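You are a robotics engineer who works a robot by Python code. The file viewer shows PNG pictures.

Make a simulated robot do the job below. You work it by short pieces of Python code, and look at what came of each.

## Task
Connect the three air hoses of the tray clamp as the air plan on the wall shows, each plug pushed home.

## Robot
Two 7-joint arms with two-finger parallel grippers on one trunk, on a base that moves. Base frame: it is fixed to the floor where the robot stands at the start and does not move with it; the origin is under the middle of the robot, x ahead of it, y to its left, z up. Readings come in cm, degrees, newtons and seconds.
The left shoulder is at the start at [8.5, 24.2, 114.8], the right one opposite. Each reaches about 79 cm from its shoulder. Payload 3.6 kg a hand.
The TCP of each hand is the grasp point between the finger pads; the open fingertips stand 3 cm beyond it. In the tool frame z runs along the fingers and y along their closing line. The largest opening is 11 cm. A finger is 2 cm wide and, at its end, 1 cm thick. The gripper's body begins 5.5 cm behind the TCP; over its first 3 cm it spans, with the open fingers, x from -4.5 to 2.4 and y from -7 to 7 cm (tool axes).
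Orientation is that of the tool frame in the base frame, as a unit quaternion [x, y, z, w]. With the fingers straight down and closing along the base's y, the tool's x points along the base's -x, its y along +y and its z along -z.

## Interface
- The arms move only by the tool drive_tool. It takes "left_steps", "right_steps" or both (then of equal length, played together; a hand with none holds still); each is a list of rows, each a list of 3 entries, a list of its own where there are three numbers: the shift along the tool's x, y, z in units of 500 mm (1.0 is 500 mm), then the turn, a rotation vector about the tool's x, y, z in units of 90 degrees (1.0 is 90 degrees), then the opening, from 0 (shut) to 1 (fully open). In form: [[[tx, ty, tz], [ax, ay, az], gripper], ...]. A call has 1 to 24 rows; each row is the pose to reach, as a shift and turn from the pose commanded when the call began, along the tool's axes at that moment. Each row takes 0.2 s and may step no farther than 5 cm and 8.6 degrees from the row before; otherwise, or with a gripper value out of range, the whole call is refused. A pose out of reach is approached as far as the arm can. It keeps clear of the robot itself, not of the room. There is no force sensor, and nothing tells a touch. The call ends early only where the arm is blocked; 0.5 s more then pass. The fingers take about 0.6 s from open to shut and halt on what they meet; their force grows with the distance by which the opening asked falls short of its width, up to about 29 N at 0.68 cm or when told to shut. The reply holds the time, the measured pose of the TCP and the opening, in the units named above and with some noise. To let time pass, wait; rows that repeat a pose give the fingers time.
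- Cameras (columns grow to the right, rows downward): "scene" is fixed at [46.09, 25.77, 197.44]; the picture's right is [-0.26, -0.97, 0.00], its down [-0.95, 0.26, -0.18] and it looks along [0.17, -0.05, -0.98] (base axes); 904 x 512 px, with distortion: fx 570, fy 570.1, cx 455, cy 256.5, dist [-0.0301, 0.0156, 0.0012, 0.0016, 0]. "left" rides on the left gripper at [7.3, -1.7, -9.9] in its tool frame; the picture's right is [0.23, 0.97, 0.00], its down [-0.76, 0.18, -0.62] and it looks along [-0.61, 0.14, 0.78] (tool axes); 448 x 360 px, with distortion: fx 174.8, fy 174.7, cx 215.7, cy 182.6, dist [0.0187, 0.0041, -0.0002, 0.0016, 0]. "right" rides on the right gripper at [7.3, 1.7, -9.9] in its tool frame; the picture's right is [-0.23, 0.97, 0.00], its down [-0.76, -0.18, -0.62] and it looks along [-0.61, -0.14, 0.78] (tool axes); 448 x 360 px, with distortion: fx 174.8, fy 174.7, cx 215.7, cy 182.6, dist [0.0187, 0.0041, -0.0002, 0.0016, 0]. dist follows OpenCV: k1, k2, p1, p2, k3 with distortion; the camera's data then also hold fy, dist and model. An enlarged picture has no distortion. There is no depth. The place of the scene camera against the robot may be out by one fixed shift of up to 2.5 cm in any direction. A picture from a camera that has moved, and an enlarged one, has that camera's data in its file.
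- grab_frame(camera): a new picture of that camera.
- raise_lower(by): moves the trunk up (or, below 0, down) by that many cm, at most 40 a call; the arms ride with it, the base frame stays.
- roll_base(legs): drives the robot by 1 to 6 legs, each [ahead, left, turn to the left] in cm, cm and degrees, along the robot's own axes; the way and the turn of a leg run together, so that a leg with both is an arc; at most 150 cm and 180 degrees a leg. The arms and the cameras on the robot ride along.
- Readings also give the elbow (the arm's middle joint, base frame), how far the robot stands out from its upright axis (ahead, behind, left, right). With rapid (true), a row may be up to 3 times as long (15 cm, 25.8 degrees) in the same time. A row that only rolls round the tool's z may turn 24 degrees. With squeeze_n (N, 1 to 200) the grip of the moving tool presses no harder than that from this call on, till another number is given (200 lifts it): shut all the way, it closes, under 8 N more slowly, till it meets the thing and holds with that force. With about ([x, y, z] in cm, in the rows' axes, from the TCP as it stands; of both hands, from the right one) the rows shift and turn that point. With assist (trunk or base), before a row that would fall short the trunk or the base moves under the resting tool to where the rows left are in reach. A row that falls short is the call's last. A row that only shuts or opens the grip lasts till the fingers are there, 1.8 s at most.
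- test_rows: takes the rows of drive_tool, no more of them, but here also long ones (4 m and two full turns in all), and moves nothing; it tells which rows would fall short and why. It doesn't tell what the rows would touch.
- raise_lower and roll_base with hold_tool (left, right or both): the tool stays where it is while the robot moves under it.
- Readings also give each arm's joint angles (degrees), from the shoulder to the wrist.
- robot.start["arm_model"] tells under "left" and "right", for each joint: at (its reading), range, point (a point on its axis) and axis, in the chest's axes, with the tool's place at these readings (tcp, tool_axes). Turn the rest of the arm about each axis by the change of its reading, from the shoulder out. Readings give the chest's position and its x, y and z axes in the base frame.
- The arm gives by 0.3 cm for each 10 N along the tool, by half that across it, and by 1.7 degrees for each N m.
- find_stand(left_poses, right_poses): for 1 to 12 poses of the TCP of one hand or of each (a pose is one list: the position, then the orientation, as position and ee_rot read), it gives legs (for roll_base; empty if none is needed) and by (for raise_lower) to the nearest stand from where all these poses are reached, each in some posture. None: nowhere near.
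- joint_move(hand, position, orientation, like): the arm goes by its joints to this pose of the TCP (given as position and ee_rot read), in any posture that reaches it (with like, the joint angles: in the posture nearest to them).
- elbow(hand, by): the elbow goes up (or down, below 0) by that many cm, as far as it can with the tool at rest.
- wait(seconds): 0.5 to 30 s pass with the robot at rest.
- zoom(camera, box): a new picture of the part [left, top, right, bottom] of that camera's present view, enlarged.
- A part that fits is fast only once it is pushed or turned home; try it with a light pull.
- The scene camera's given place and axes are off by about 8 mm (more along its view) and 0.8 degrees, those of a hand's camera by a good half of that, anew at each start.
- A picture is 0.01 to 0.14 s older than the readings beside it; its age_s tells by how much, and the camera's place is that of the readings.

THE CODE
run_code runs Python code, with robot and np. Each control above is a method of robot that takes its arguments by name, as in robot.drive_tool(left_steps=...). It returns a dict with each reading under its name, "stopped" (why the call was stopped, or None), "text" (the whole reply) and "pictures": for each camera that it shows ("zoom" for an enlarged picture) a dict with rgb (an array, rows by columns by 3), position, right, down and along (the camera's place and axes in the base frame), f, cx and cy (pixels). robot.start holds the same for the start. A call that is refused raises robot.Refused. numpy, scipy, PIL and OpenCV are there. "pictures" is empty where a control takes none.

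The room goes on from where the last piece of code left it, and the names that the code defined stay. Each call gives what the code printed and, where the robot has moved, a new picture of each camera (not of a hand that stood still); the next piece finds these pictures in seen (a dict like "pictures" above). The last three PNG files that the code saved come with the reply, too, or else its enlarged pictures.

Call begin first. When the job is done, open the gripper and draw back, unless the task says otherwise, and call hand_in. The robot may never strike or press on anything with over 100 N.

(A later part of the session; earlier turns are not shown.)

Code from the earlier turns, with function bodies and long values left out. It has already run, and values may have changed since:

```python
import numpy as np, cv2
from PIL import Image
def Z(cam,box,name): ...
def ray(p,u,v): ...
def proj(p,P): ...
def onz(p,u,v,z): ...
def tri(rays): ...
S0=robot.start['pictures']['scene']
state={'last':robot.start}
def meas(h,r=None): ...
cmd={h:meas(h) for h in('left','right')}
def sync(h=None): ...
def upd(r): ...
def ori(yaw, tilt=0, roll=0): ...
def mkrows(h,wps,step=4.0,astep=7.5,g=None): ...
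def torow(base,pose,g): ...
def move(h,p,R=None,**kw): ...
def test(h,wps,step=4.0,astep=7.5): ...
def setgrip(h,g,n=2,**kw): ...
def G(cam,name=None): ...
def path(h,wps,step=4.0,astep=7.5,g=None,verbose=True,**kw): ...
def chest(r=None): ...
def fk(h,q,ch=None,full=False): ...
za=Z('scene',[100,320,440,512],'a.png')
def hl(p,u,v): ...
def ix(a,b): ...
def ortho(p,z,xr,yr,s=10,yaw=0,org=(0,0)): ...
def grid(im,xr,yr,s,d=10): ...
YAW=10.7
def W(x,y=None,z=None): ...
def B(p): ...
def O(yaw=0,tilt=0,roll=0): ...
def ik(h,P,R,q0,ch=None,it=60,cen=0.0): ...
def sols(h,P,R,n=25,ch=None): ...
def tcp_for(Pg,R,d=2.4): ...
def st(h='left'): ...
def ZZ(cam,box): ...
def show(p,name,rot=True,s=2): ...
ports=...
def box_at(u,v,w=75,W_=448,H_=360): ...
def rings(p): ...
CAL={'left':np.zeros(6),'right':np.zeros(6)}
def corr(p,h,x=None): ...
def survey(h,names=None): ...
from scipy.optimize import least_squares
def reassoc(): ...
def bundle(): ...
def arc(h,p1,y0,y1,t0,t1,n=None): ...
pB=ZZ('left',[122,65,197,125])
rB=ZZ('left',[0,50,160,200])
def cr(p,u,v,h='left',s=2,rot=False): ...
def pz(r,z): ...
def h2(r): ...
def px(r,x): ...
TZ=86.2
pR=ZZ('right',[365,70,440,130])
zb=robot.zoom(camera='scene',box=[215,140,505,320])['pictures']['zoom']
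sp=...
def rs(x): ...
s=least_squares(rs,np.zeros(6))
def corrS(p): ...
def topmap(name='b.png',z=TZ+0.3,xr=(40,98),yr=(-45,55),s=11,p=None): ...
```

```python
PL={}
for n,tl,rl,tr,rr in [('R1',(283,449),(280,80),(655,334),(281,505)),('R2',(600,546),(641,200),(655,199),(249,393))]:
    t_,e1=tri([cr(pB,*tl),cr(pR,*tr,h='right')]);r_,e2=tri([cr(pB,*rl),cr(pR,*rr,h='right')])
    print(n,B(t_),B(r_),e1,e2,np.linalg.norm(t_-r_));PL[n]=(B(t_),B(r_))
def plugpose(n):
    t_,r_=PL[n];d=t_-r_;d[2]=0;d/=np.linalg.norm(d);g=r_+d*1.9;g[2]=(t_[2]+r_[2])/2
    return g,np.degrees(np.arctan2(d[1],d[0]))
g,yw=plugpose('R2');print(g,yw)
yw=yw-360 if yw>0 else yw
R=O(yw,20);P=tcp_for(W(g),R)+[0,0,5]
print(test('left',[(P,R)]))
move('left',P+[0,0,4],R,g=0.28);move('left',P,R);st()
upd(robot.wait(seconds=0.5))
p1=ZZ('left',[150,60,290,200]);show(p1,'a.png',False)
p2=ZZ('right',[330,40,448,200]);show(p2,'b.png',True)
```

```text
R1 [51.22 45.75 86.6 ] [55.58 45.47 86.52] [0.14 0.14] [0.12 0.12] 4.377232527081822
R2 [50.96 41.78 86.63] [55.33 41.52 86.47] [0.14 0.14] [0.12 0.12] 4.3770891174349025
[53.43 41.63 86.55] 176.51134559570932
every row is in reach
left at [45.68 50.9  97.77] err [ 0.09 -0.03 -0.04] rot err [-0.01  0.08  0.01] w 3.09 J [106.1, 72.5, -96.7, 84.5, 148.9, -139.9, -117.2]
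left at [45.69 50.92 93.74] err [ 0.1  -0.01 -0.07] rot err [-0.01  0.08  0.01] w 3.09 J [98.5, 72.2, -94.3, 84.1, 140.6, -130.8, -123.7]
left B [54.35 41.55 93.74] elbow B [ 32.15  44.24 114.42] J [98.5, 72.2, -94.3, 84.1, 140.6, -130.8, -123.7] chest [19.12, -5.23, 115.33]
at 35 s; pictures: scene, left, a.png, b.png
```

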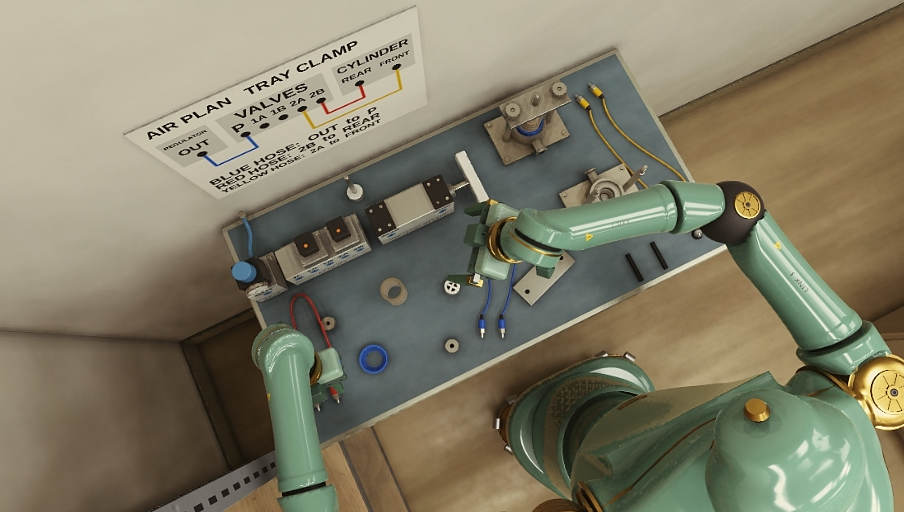

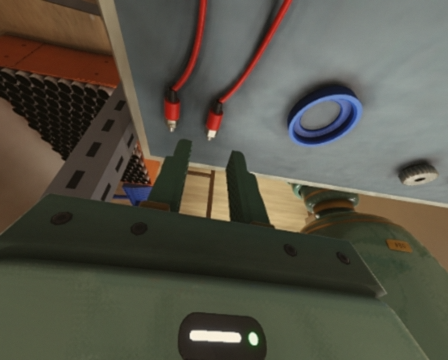

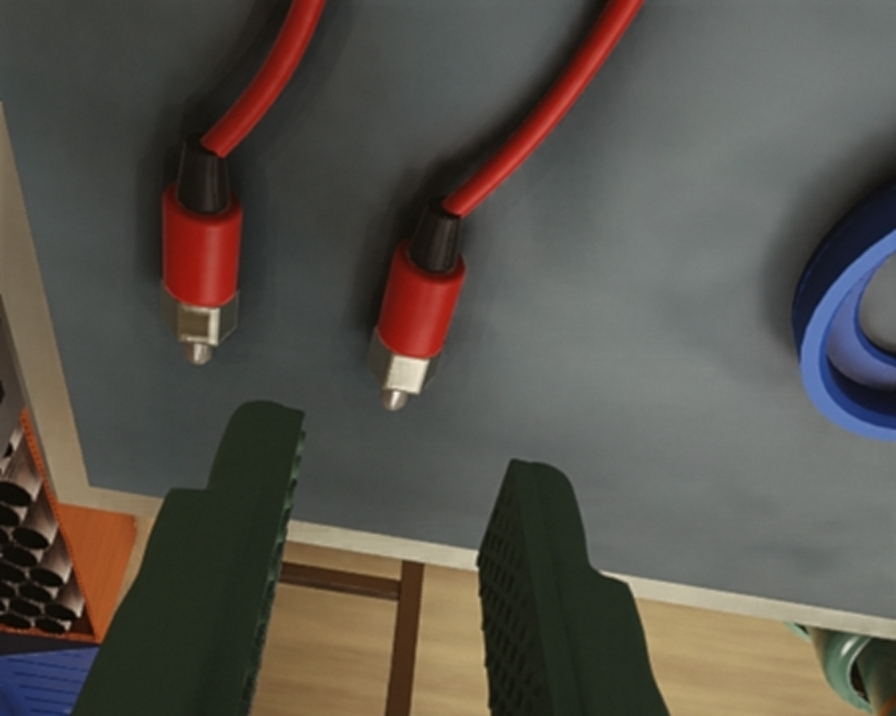

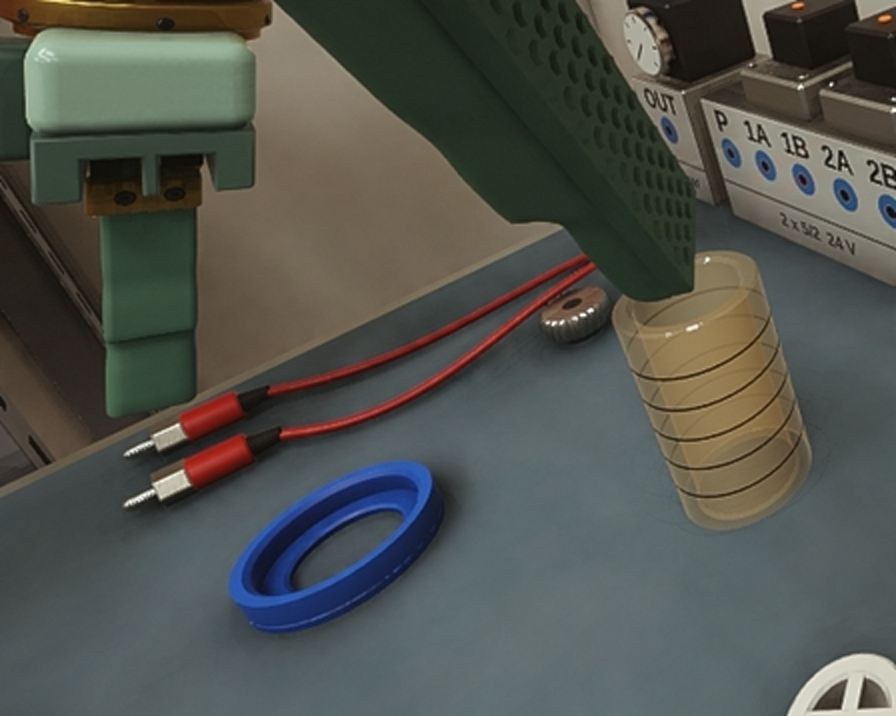

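```python
def campose_tool(p,h):
    # tool pose implied by the picture's (uncorrected) camera data
    return meas(h)
pp,RR=meas('left')
for n,P_ in [('tipL',[1,-1.545,3]),('tipR',[1,1.545,3]),('tipRf',[-1,1.545,3])]:
    print(n,proj(corr(p1,'left'),pp+RR.apply(P_))[0]*2+0.5)
for n,tl,rl,tr,rr,t1,r1 in [('R1',(283,449),(280,80),(655,334),(281,505),(199,351),(203,144)),('R2',(600,546),(641,200),(655,199),(249,393),(395,398),(443,208))]:
    for nm,A in [('tip',[cr(pB,*tl),cr(pR,*tr,h='right'),cr(p1,*t1)]),('rear',[cr(pB,*rl),cr(pR,*rr,h='right'),cr(p1,*r1)])]:
        P_,e=tri(A);P2,e2=tri([A[0],A[2]]);P3,e3=tri([A[1],A[2]]);print(n,nm,B(P_),e,B(P2),e2,B(P3),e3)
for P_ in ([1,-2.3,3],[-1,-2.3,3],[1,2.3,3],[-1,2.3,3]): print(np.array([447,p2['rgb'].shape[0]-1])*0, (np.array([p2['rgb'].shape[1]-1,p2['rgb'].shape[0]-1])-proj(corr(p2,'right'),pp+RR.apply(P_))[0])*2)
print(p2['rgb'].shape,p1['rgb'].shape)
```

```text
tipL [307.68 413.21]
tipR [505.4  457.42]
tipRf [470.75 561.3 ]
R1 tip [51.24 45.7  86.61] [0.17 0.12 0.07] [50.83 45.85 86.19] [0.1 0.1] [51.32 45.64 86.59] [0.03 0.03]
R1 rear [55.59 45.43 86.54] [0.13 0.13 0.03] [55.47 45.48 86.46] [0.07 0.07] [55.64 45.38 86.53] [0.06 0.06]
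R2 tip [50.99 41.73 86.65] [0.17 0.12 0.06] [50.85 41.75 86.56] [0.11 0.11] [51.06 41.66 86.62] [0.03 0.03]
R2 rear [55.32 41.49 86.5 ] [0.12 0.13 0.03] [55.3 41.5 86.6] [0.05 0.05] [55.37 41.45 86.49] [0.08 0.08]
[0 0] [180.41 343.91]
[0 0] [102.71 358.  ]
[0 0] [187.39 393.79]
[0 0] [101.47 412.22]
(358, 448, 3) (358, 448, 3)
at 35 s; pictures: none, as the robot has not moved
```

```python
TZ=86.0
def fine(h,P,R,n=2,tol=0.04,verbose=True):
    # bring the measured pose to P,R by correcting the commanded one
    for i in range(n):
        upd(robot.wait(seconds=0.5));p,Rm=meas(h);e=P-p;er=R*Rm.inv()
        if np.linalg.norm(e)<tol and np.degrees(er.magnitude())<0.25:break
        if np.linalg.norm(e)>1: print('large error',e);break
        move(h,cmd[h][0]+e,er*cmd[h][1],verbose=False)
    p,Rm=meas(h)
    if verbose: print('fine err B',B(p-P),np.degrees((Rm*R.inv()).as_rotvec()))
def grasp_pose(g,yw,tilt,clear=0.05):
    R=O(yw,tilt);t=np.radians(tilt);zt=TZ+clear+3*np.cos(t)+np.sin(t);d=(zt-g[2])/np.cos(t)
    return tcp_for(W(g),R,d),R,d
g=np.array([53.45,41.58,86.6]);yw=-183.2
Pg,Rg,dg=grasp_pose(g,yw,10);print(B(Pg),dg)
move('left',Pg+[0,0,4],Rg);move('left',Pg+[0,0,1.2],Rg,step=2);fine('left',Pg+[0,0,1.2],Rg)
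move('left',cmd['left'][0]-[0,0,1.2],step=0.6);st()
def Zat(cam,P,w=75):
    f=corr(G(cam),cam);u,v=proj(f,P)[0]
    return ZZ(cam,box_at(u,v,w) if cam!='scene' else box_at(u,v,w,904,512))
p1=Zat('left',W(g));show(p1,'a.png',True)
p2=Zat('right',W(g));show(p2,'b.png',True)
```

```text
[53.9  41.55 89.18] 2.617842344171318
left at [45.29 50.75 93.2 ] err [ 0.04 -0.09  0.02] rot err [ 0.05 -0.11 -0.48] w 3.09 J [95.0, 79.0, -89.6, 93.2, 129.6, -116.6, -130.2]
left at [45.32 50.8  90.2 ] err [ 0.07 -0.04 -0.18] rot err [-0.07 -0.11 -0.47] w 3.09 J [91.0, 78.4, -90.0, 92.4, 125.4, -110.5, -133.7]
fine err B [0.05 0.03 0.02] [-0.03 -0.11 -0.01]
left at [45.15 50.91 89.15] err [-0.12 -0.12 -0.03] rot err [-0.13 -0.23 -0.5 ] w 3.09 J [89.4, 77.9, -90.1, 91.3, 124.0, -108.2, -134.9]
left B [53.82 41.64 89.15] elbow B [ 29.09  45.46 113.28] J [89.4, 77.9, -90.1, 91.3, 124.0, -108.2, -134.9] chest [19.14, -5.2, 115.33]
at 40 s; pictures: scene, left, a.png, b.png
```

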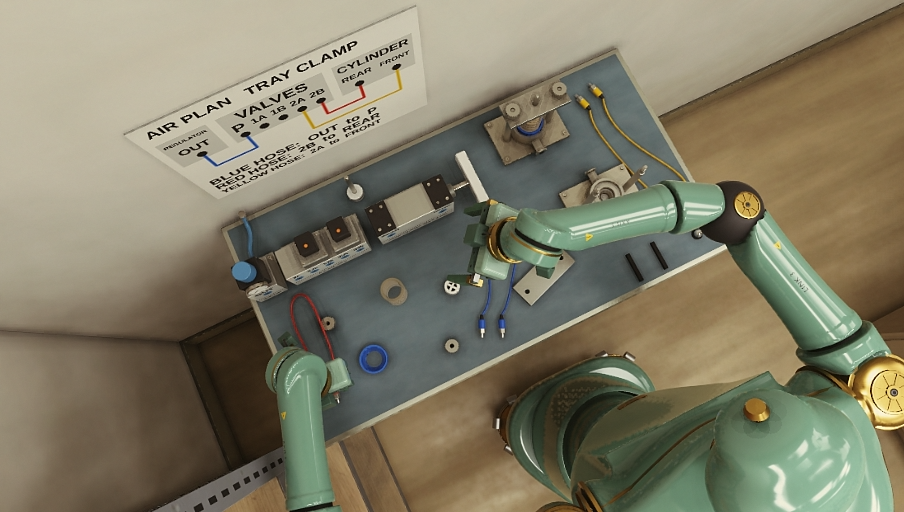

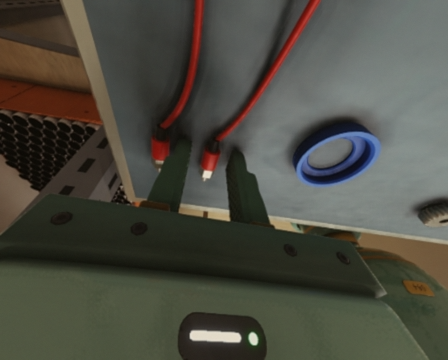

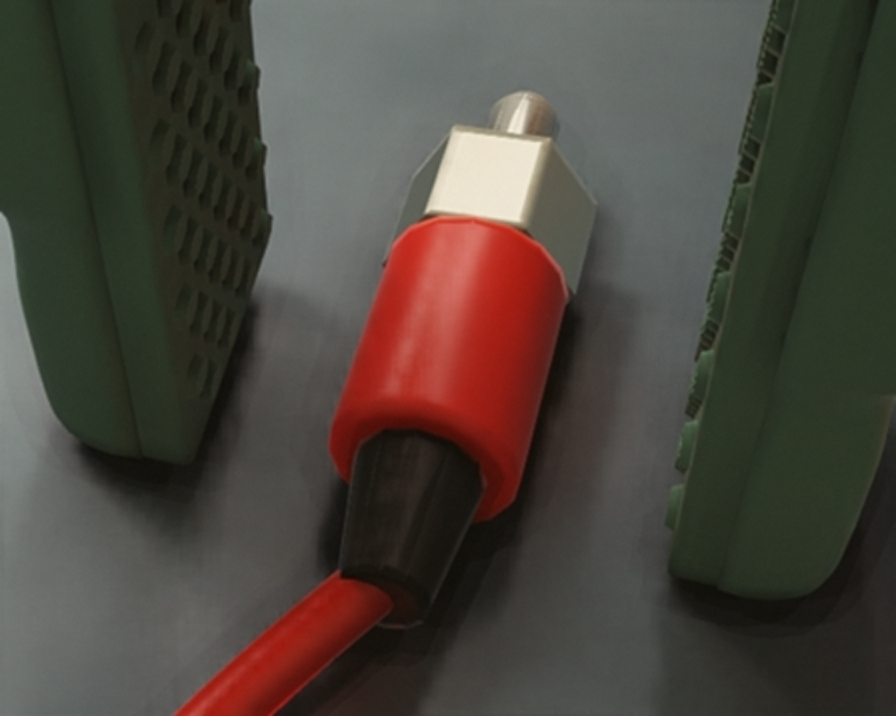

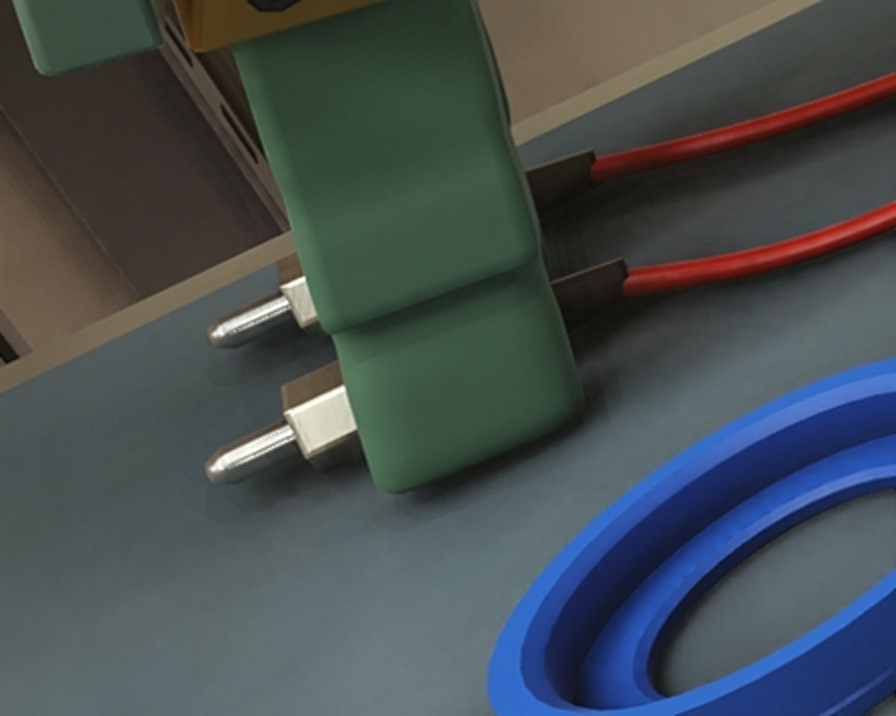

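```python
print('beam',px(cr(rB,170,535),48.0),px(cr(rB,30,680),48.0))
def st(h='left'):
    r=state['last'];p,R=meas(h);print(h,'B',B(p),'elbow B',B(r[h+'_elbow']),'J',r[h+'_joint angles'],'left extent',round(r['stands out'][2]+B([*r['robot x, y, heading'][:2],0])[1],1))
st()
move('left',cmd['left'][0]+[0,0,2.5])
r=upd(robot.elbow(hand='left',by=-14));print(r['stopped']);st()
sync('left');move('left',Pg+[0,0,1.2],Rg);fine('left',Pg+[0,0,1.2],Rg);st()
```

```text
beam [48.   55.73 98.94] [ 48.    55.7  103.07]
left B [53.82 41.64 89.15] elbow B [ 29.09  45.46 113.28] J [89.4, 77.9, -90.1, 91.3, 124.0, -108.2, -134.9] left extent 51.7
left at [45.36 50.96 91.63] err [ 0.09 -0.07 -0.05] rot err [-0.12 -0.11 -0.27] w 3.09 J [92.1, 78.5, -88.9, 92.2, 127.5, -114.0, -131.5]
None
left B [54.07 41.72 91.52] elbow B [ 29.38  42.97 103.41] J [38.6, 63.3, -13.9, 92.2, 136.9, -158.9, -104.4] left extent 50.1
left at [45.27 50.86 90.58] err [0.02 0.02 0.2 ] rot err [-0.01 -0.11  0.21] w 3.09 J [35.3, 61.7, -10.7, 92.9, 134.2, -158.0, -105.7]
fine err B [-0.02  0.2   0.11] [-0.17  0.11 -0.12]
left B [53.89 41.75 90.49] elbow B [ 29.05  42.98 102.67] J [36.4, 62.5, -12.8, 92.2, 132.7, -155.5, -108.2] left extent 50.0
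at 46 s; pictures: scene, left
```

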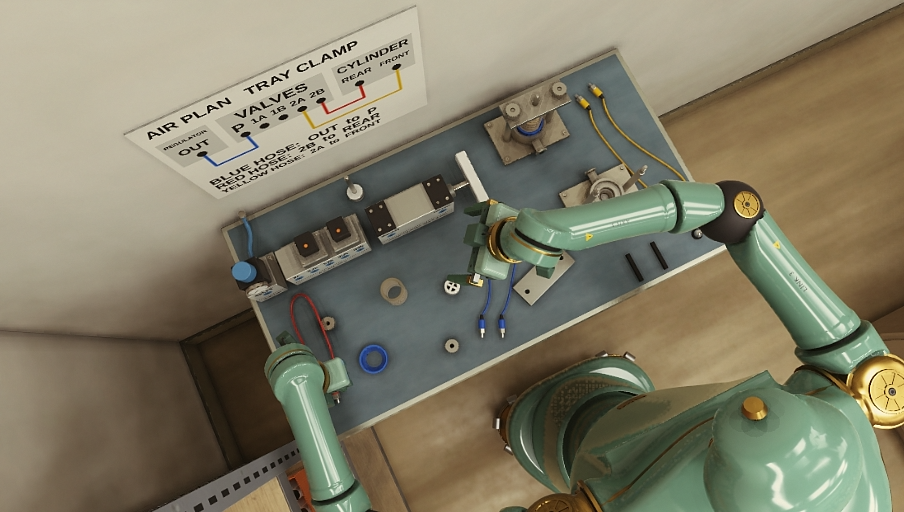

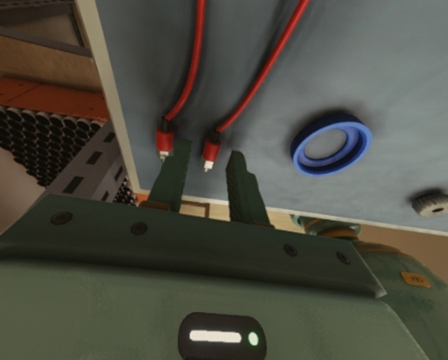

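```python
move('left',cmd['left'][0]+[0,0,6])
r=upd(robot.roll_base(legs=[[0,-5,0]]));print(r['stopped'],r['robot x, y, heading']);sync();st()
r=upd(robot.elbow(hand='left',by=10));print(r['stopped']);sync();st()
move('left',Pg+[0,0,6],Rg);move('left',Pg+[0,0,1.5],Rg);fine('left',Pg+[0,0,1.5],Rg);st()
p1=Zat('left',W(g));
def ov(p,cam,Ps,name,rot=True):
    im=cv2.resize(p['rgb'],None,fx=2,fy=2,interpolation=cv2.INTER_CUBIC)
    for u,v in proj(corr(p,cam),np.array(Ps))*2+0.5: cv2.drawMarker(im,(int(round(u)),int(round(v))),(0,255,0),cv2.MARKER_CROSS,14,1)
    Image.fromarray(np.ascontiguousarray(im[::-1,::-1]) if rot else im).save(name)
ov(p1,'left',[W(50.99,41.73,86.65),W(55.32,41.49,86.5)],'a.png')
```

```text
left at [45.2  50.94 96.37] err [-0.16 -0.05  0.13] rot err [-0.09 -0.11  0.07] w 3.09 J [54.5, 72.9, -32.5, 93.3, 141.7, -149.8, -108.5]
None [13.35, -11.23, 10.7]
left B [53.82 36.92 96.26] elbow B [ 28.9   39.67 109.06] J [54.5, 72.9, -32.4, 93.2, 141.7, -149.8, -108.5] left extent 46.8
None
left B [54.   36.54 96.46] elbow B [ 28.85  40.39 118.93] J [127.6, 76.7, -124.8, 92.4, 134.5, -112.3, -133.2] left extent 46.8
left at [44.95 50.93 95.14] err [-0.3   0.09 -0.04] rot err [-0.29  0.21 -0.11] w 3.09 J [123.6, 77.8, -123.1, 83.2, 132.4, -111.1, -143.7]
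left at [44.99 50.92 90.59] err [-0.26  0.08 -0.09] rot err [-0.17  0.11 -0.12] w 3.09 J [116.3, 76.7, -123.0, 81.9, 127.7, -101.3, -148.6]
fine err B [-0.06  0.03 -0.02] [0.19 0.25 0.08]
left B [53.85 41.59 90.66] elbow B [ 29.42  40.38 117.14] J [116.2, 76.3, -122.9, 82.0, 127.6, -101.2, -147.9] left extent 47.9
at 55 s; pictures: scene, right, a.png
```

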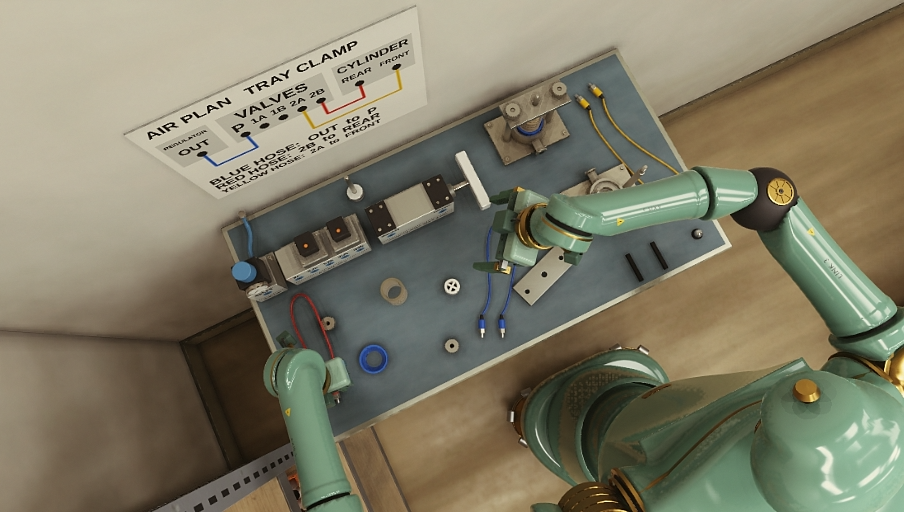

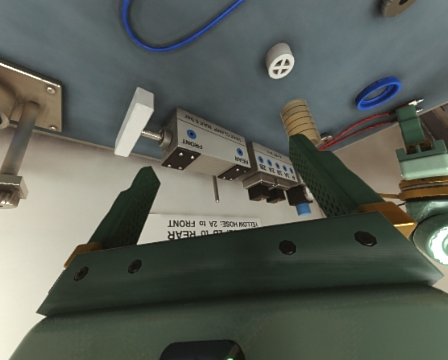

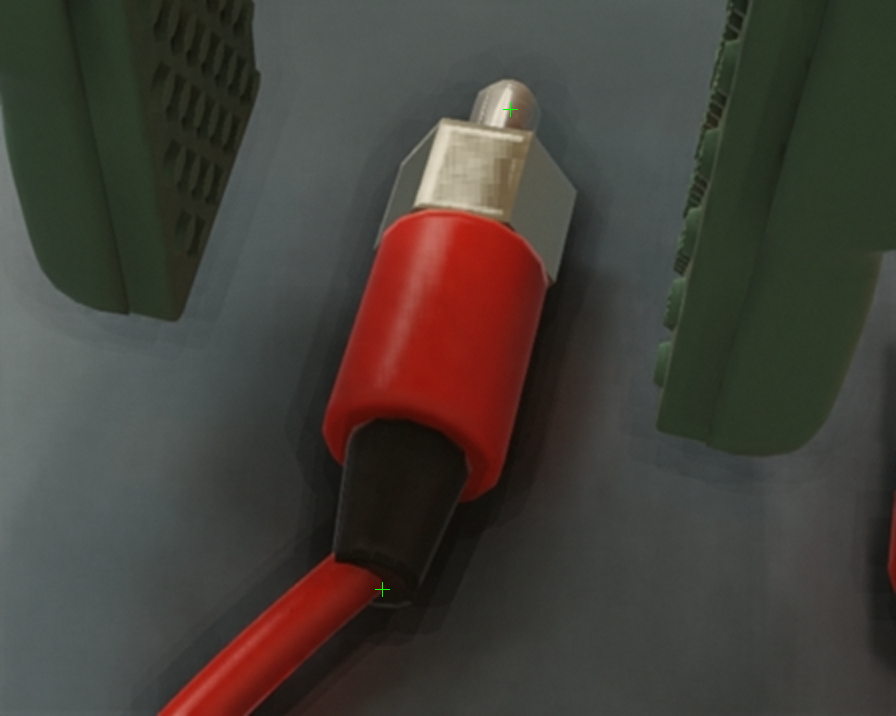

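```python
move('left',cmd['left'][0]-[0,0,1.5],step=0.6);st()
setgrip('left',0.16,n=2);setgrip('left',0.0,n=4)
st()
p1=Zat('left',W(g));show(p1,'a.png')
move('left',cmd['left'][0]+[0,0,3],step=1)
upd(robot.wait(seconds=0.5))
gt=meas('left')[0]+meas('left')[1].apply([0,0,dg])
p1b=Zat('left',gt);show(p1b,'b.png')
p2=Zat('right',gt);show(p2,'c.png')
```

```text
left at [45.15 50.7  89.07] err [-0.38 -0.03 -0.18] rot err [ 0.31  0.6  -0.09] w 3.09 J [113.7, 75.8, -122.9, 81.3, 126.3, -97.9, -149.5]
left B [53.78 41.44 89.07] elbow B [ 29.29  40.02 116.82] J [113.7, 75.8, -122.9, 81.3, 126.3, -97.9, -149.5] left extent 47.9
left width 1.79 None
left width 1.3 None
left B [54.02 41.7  89.18] elbow B [ 29.52  40.17 116.67] J [113.6, 75.9, -122.7, 81.2, 126.3, -97.7, -149.9] left extent 48.0
left at [45.15 50.83 92.04] err [-0.38  0.1  -0.21] rot err [0.23 0.26 0.04] w 1.3 J [117.2, 77.3, -121.0, 82.6, 128.8, -104.6, -146.4]
at 62 s; pictures: scene, left, a.png, b.png, c.png
```

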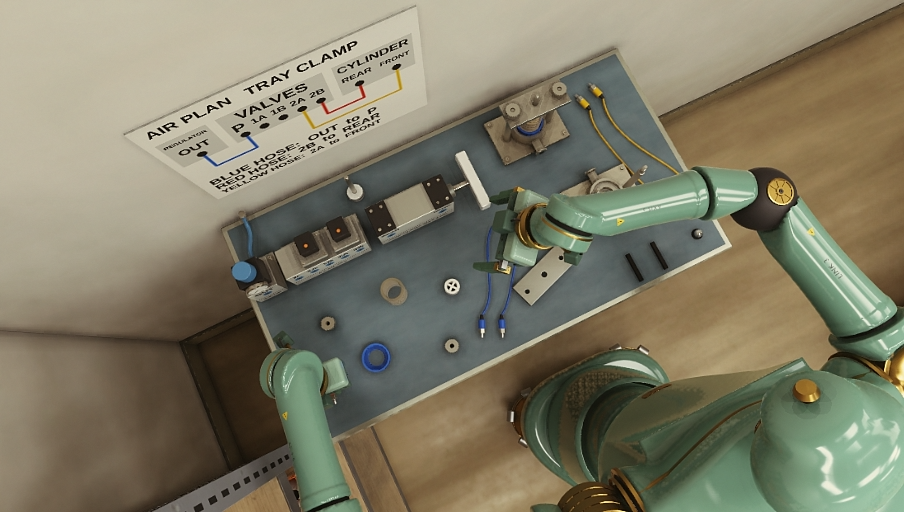

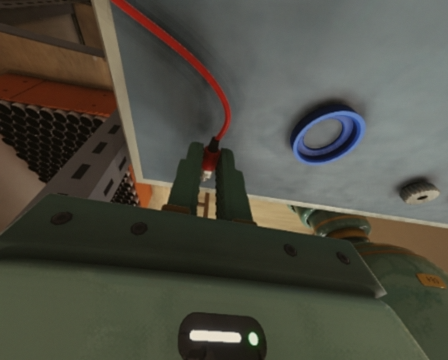

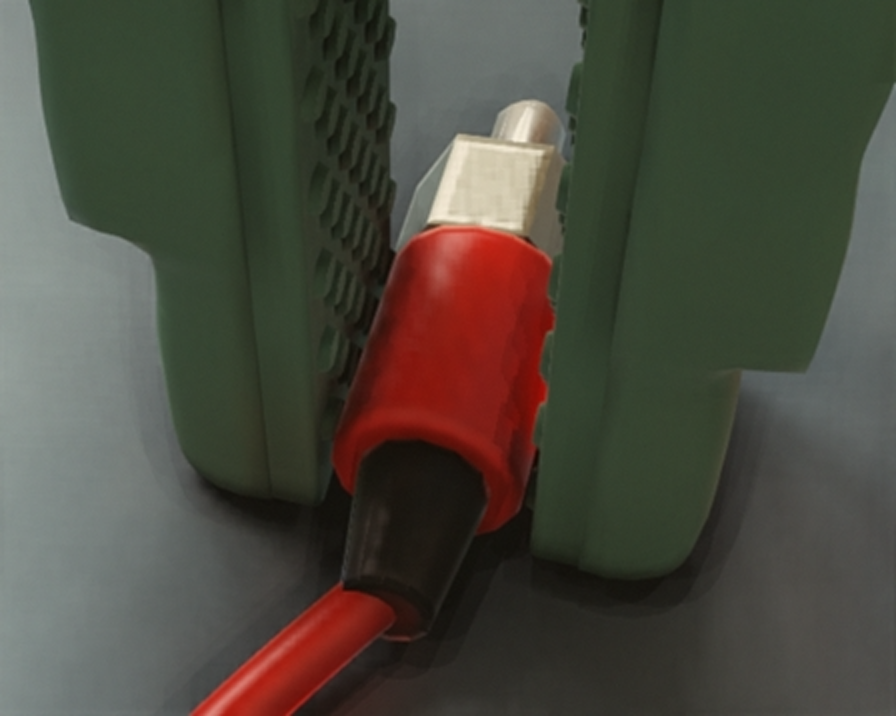

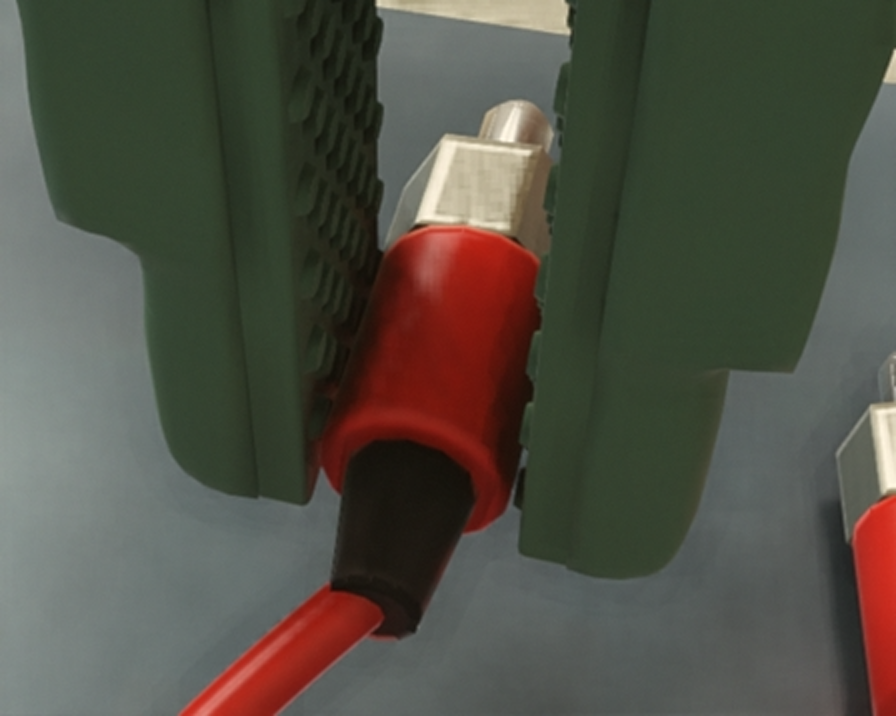

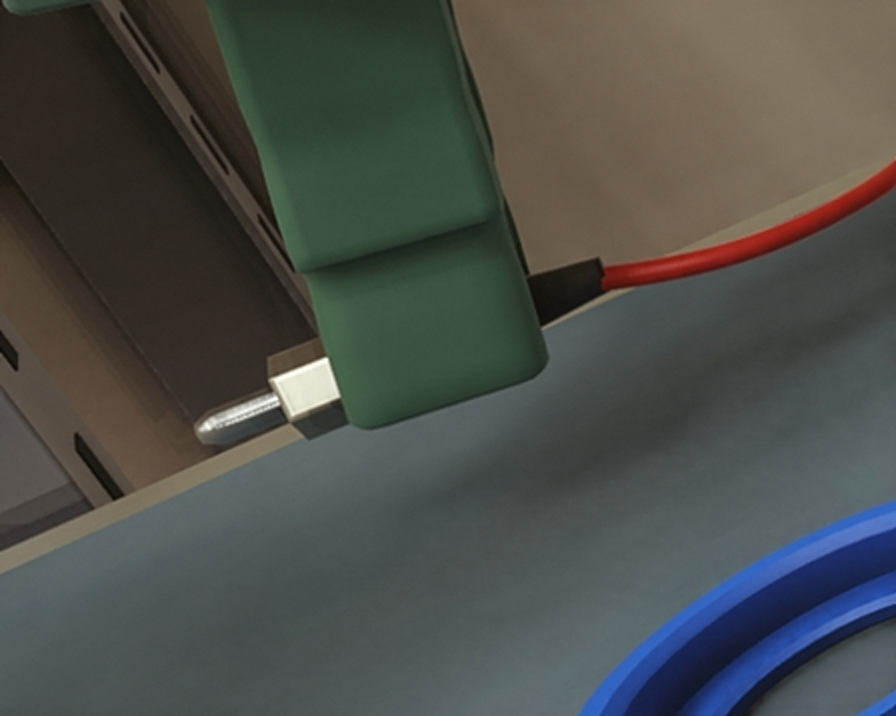

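```python
upd(robot.wait(seconds=1))
Z('scene',[200,250,450,450],'a.png')
show(G('left'),'b.png')
p=ZZ('right',[280,30,448,190]);show(p,'c.png')
```

```text
at 69 s; pictures: scene, a.png, b.png, c.png
```

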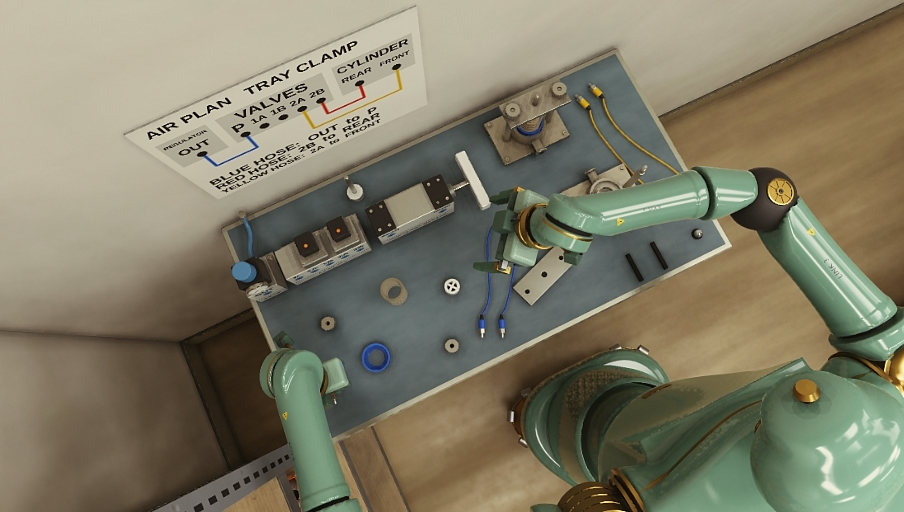

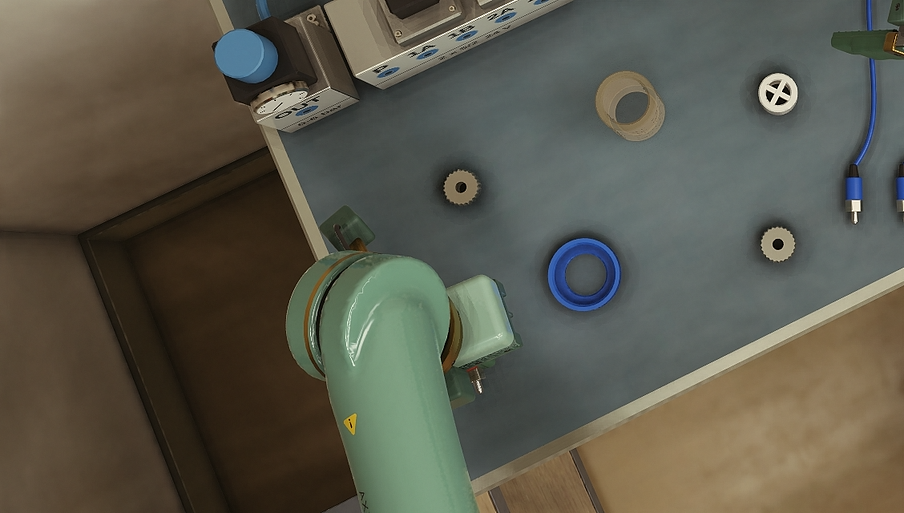

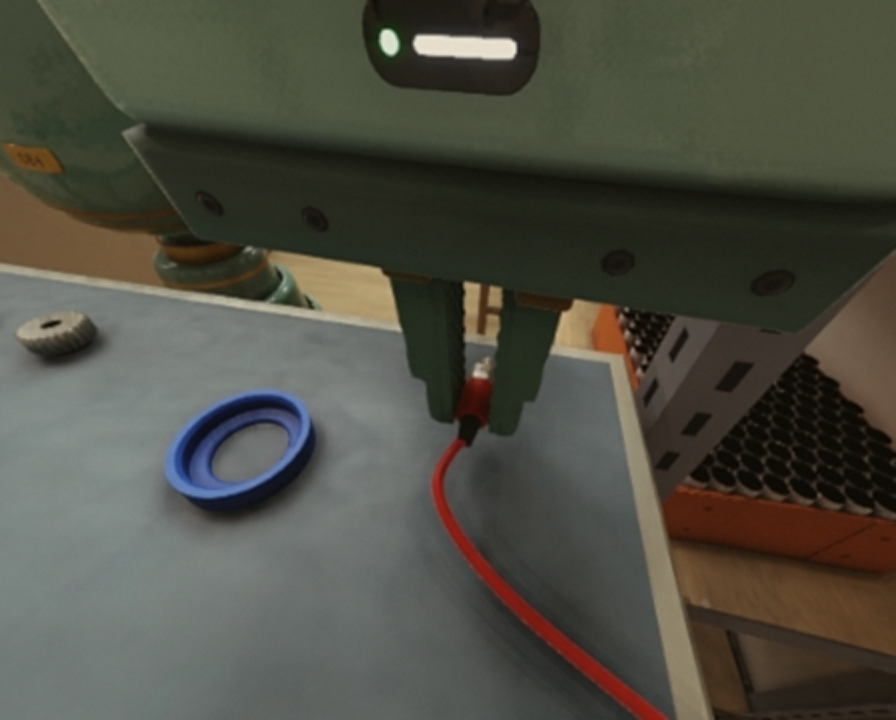

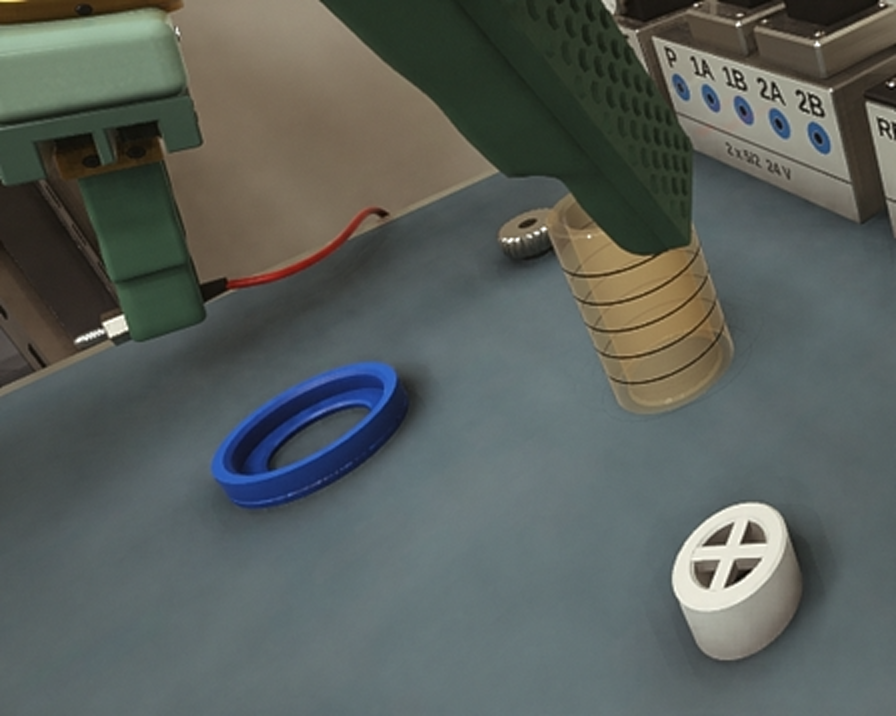

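```python
sync('right');st('right')
move('right',cmd['right'][0]+[0,0,12]);st('right')
Pt,Rt=W(58,2,116),O(80,45)
for q,m,el in sols('right',Pt,Rt):print(q.round(0),round(m),el.round(0))
print('low');
for q,m,el in sols('right',W(64,5,100),O(75,40)):print(q.round(0),round(m),el.round(0))
```

```text
right B [ 64.82   2.95 103.98] elbow B [ 50.31 -31.81 118.35] J [104.0, -5.7, -86.7, 72.5, -124.4, 80.1, -172.3] left extent 48.0
STOPPED None
t: 72.9
left_position: [45.25, 50.73, 92.2]
left_ee_rot: [0.994, 0.067, -0.087, 0.005]
left_grip_width: 1.3
left_joint angles: [114.8, 76.7, -119.7, 81.9, 128.2, -103.7, -146.9]
left_elbow: [20.91, 44.65, 117.73]
right_position: [63.06, 14.86, 110.78]
right_ee_rot: [-0.488, 0.833, 0.132, 0.224]
right_grip_width: 11.01
right_joint angles: [123.8, -7.5, -102.9, 68.6, -92.7, 67.2, -172.5]
right_elbow: [52.46, -21.48, 128.64]
right hand out of reach, approached as far as the arm can: row 2 (row 2: joint 7 at its end (1 is at the shoulder); short by 1.2 cm and 0.0 degrees)
right joints allow a turn about the tool's z of: [350.0, 0.0]
trunk travel left (down, up): [-27.6, 48.7]
robot x, y, heading: [13.36, -11.26, 10.7]
stands out: [59.9, 28.0, 61.4, 30.2]
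chest position: [19.49, -10.29, 116.78]
chest axes: [[0.9695, 0.1811, -0.1648], [-0.1836, 0.983, 0.0], [0.162, 0.0302, 0.9863]]
right at [ 63.06  14.86 110.78] err [0. 0. 0.] rot err [0. 0. 0.] w 11.01 J [123.8, -7.5, -102.9, 68.6, -92.7, 67.2, -172.5]
right B [ 64.72   2.89 110.78] elbow B [ 47.56 -30.85 128.64] J [123.8, -7.5, -102.9, 68.6, -92.7, 67.2, -172.5] left extent 47.9
[100.   4. -67.  88. 110. -81.  28.] 27 [ 50. -37. 118.]
[ 144.    0. -121.   88.  -26.   32.  141.] 23 [ 42. -36. 137.]
[  97.    2.  -63.   88. -122.   86.  159.] 13 [ 50. -37. 116.]
[ 156.   -9. -138.   88. -142.  -34.  -57.] 9 [ 38. -31. 141.]
low
[ 83.  -5. -70.  72.  91. -76.  17.] 18 [ 49. -33. 109.]
[  86.   -4.  -75.   72. -125.   71.  157.] 15 [ 49. -33. 110.]
at 73 s; pictures: scene, right
```

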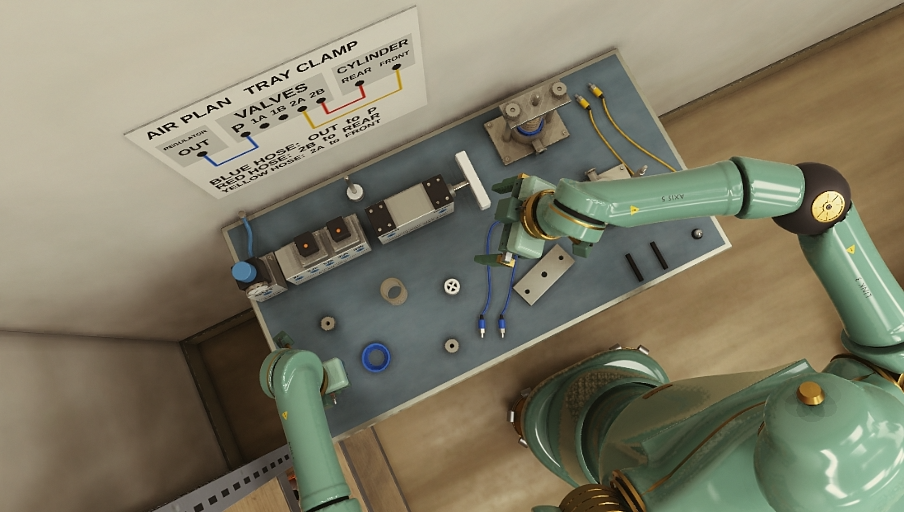

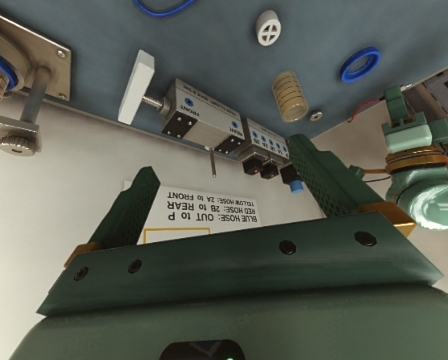

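```python
path('right',[(W(60,-2,114),O(25,30)),(W(55,-8,122),O(25,35))]);st('right')
Pt,Rt=W(55,-4,120),O(70,45)
q,e,m,el=ik('right',Pt,Rt,[105,6,-67,95,110,-81,28],cen=0.3);print(q,e,m,el)
q0=np.array(state['last']['right_joint angles'])
for s in np.linspace(0,1,7):
    p,RR,pts,_=fk('right',q0+(q-q0)*s,full=True);print(B(p).round(0),B(pts[3]).round(0),B(pts[5]).round(0))
def jm(h,P,R,like=None):
    kw={} if like is None else {'like':[float(x) for x in like]}
    r=upd(robot.joint_move(hand=h,position=[float(x) for x in P],orientation=[float(x) for x in R.as_quat()],**kw));print(r['stopped']);sync(h);st(h);return r
try: jm('right',Pt,Rt,q)
except robot.Refused as ex: print(ex)
```

```text
right at [ 55.58   2.36 122.04] err [0.05 0.01 0.04] rot err [-0.14  0.07  0.31] w 11.01 J [148.2, 11.0, -99.9, 103.0, -97.3, 77.8, -134.1]
right B [ 55.05  -8.   122.04] elbow B [ 40.01 -40.88 139.26] J [148.2, 11.0, -99.9, 103.0, -97.3, 77.8, -134.1] left extent 48.0
[107.33  14.41 -66.38 104.43 110.99 -84.23  48.18] 1.074006492464781e-15 37.41038722797434 [ 49.62 -43.11 121.77]
[ 55.  -8. 122.] [ 40. -41. 139.] [ 45. -13. 138.]
[ 46.   0. 123.] [ 43. -41. 137.] [ 46. -13. 137.]
[ 42.   5. 131.] [ 45. -42. 134.] [ 46. -13. 136.]
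[ 46.   6. 138.] [ 46. -42. 131.] [ 47. -13. 136.]
[ 55.   4. 137.] [ 48. -42. 128.] [ 48. -14. 135.]
[ 58.   0. 129.] [ 49. -43. 125.] [ 49. -15. 134.]
[ 55.  -4. 120.] [ 50. -43. 122.] [ 50. -17. 133.]
None
right B [ 54.97  -3.88 120.02] elbow B [ 49.23 -43.22 122.68] J [108.3, 14.9, -67.9, 104.7, 110.9, -82.5, 47.9] left extent 47.9
at 84 s; pictures: scene, right
```

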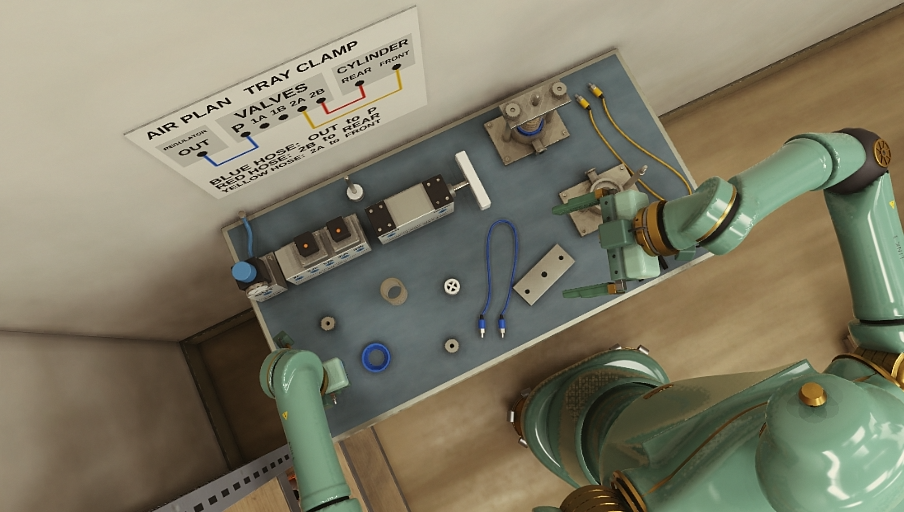

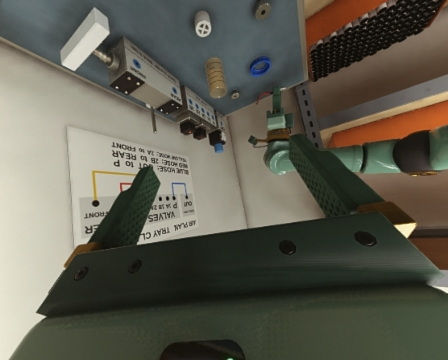

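```python
sync('left')
frames=[]
def snapR(box=[200,50,340,162]):
    p=ZZ('right',box);frames.append(p['rgb'][::-1,::-1]);return p
def sheet(name,cols=2):
    fr=[cv2.resize(np.ascontiguousarray(f),(448,358)) for f in frames]
    while len(fr)%cols: fr.append(np.zeros_like(fr[0]))
    Image.fromarray(np.vstack([np.hstack(fr[i:i+cols]) for i in range(0,len(fr),cols)])).save(name);frames.clear()
snapR()
path('left',arc('left',(58,42,98),-183,-165,10,10),step=1.2,astep=4);st();snapR()
path('left',arc('left',(62,42,106),-165,-135,10,10),step=1.2,astep=4);st();snapR()
upd(robot.wait(seconds=1));snapR()
sheet('a.png')
```

```text
left at [49.04 52.06 97.94] err [-0.15  0.02 -0.06] rot err [-0.39 -0.21 -0.15] w 1.3 J [118.0, 69.1, -117.3, 68.3, 139.8, -114.0, -130.7]
left B [57.85 42.05 97.94] elbow B [ 32.58  38.56 119.75] J [118.0, 69.1, -117.3, 68.3, 139.8, -114.0, -130.7] left extent 49.2
left at [ 53.12  52.79 105.96] err [-0.    0.01 -0.04] rot err [-0.09 -0.2  -0.29] w 1.3 J [125.2, 59.1, -119.1, 50.4, 154.5, -126.2, -101.4]
left B [ 62.    42.01 105.96] elbow B [ 36.52  35.82 122.44] J [125.2, 59.1, -119.1, 50.4, 154.5, -126.2, -101.4] left extent 52.7
at 90 s; pictures: scene, left, a.png
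```

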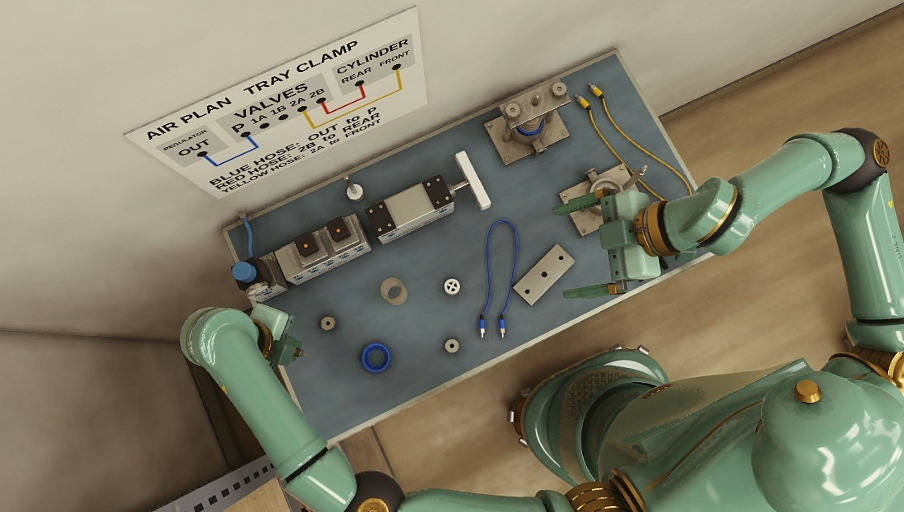

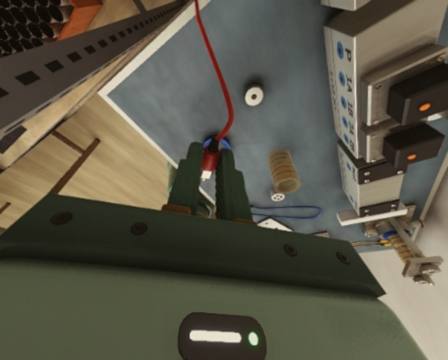

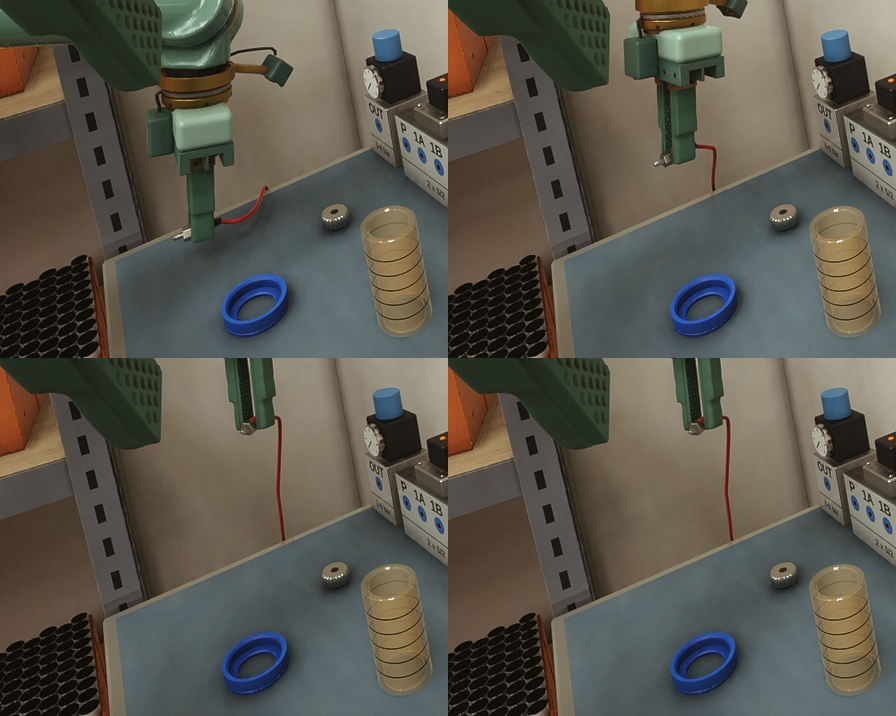

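```python
path('left',arc('left',(64,43.5,107),-135,-100,10,10),step=1.2,astep=4);st();snapR()
r=upd(robot.raise_lower(by=14));print(r['stopped']);sync();st();snapR([190,20,330,132])
r=upd(robot.raise_lower(by=13));print(r['stopped']);sync();st();
upd(robot.wait(seconds=2))
snapR([160,0,380,176])
show(G('left'),'b.png')
sheet('a.png')
```

```text
left at [ 54.76  54.75 107.09] err [-0.05  0.12  0.09] rot err [-0.06  0.03 -0.3 ] w 1.3 J [126.5, 55.4, -120.0, 39.0, 158.7, -126.0, -73.8]
left B [ 63.97  43.63 107.09] elbow B [ 38.32  34.56 121.97] J [126.5, 55.4, -120.0, 39.0, 158.7, -126.0, -73.8] left extent 55.8
None
left B [ 64.16  43.47 113.13] elbow B [ 40.69  31.07 127.57] J [117.0, 45.8, -120.8, 20.4, 165.1, -129.9, -79.6] left extent 55.7
None
left B [ 63.92  43.48 114.28] elbow B [ 41.67  29.66 127.85] J [113.6, 42.7, -117.5, 13.1, 164.9, -132.8, -80.9] left extent 55.7
at 100 s; pictures: scene, right, left, b.png, a.png
```

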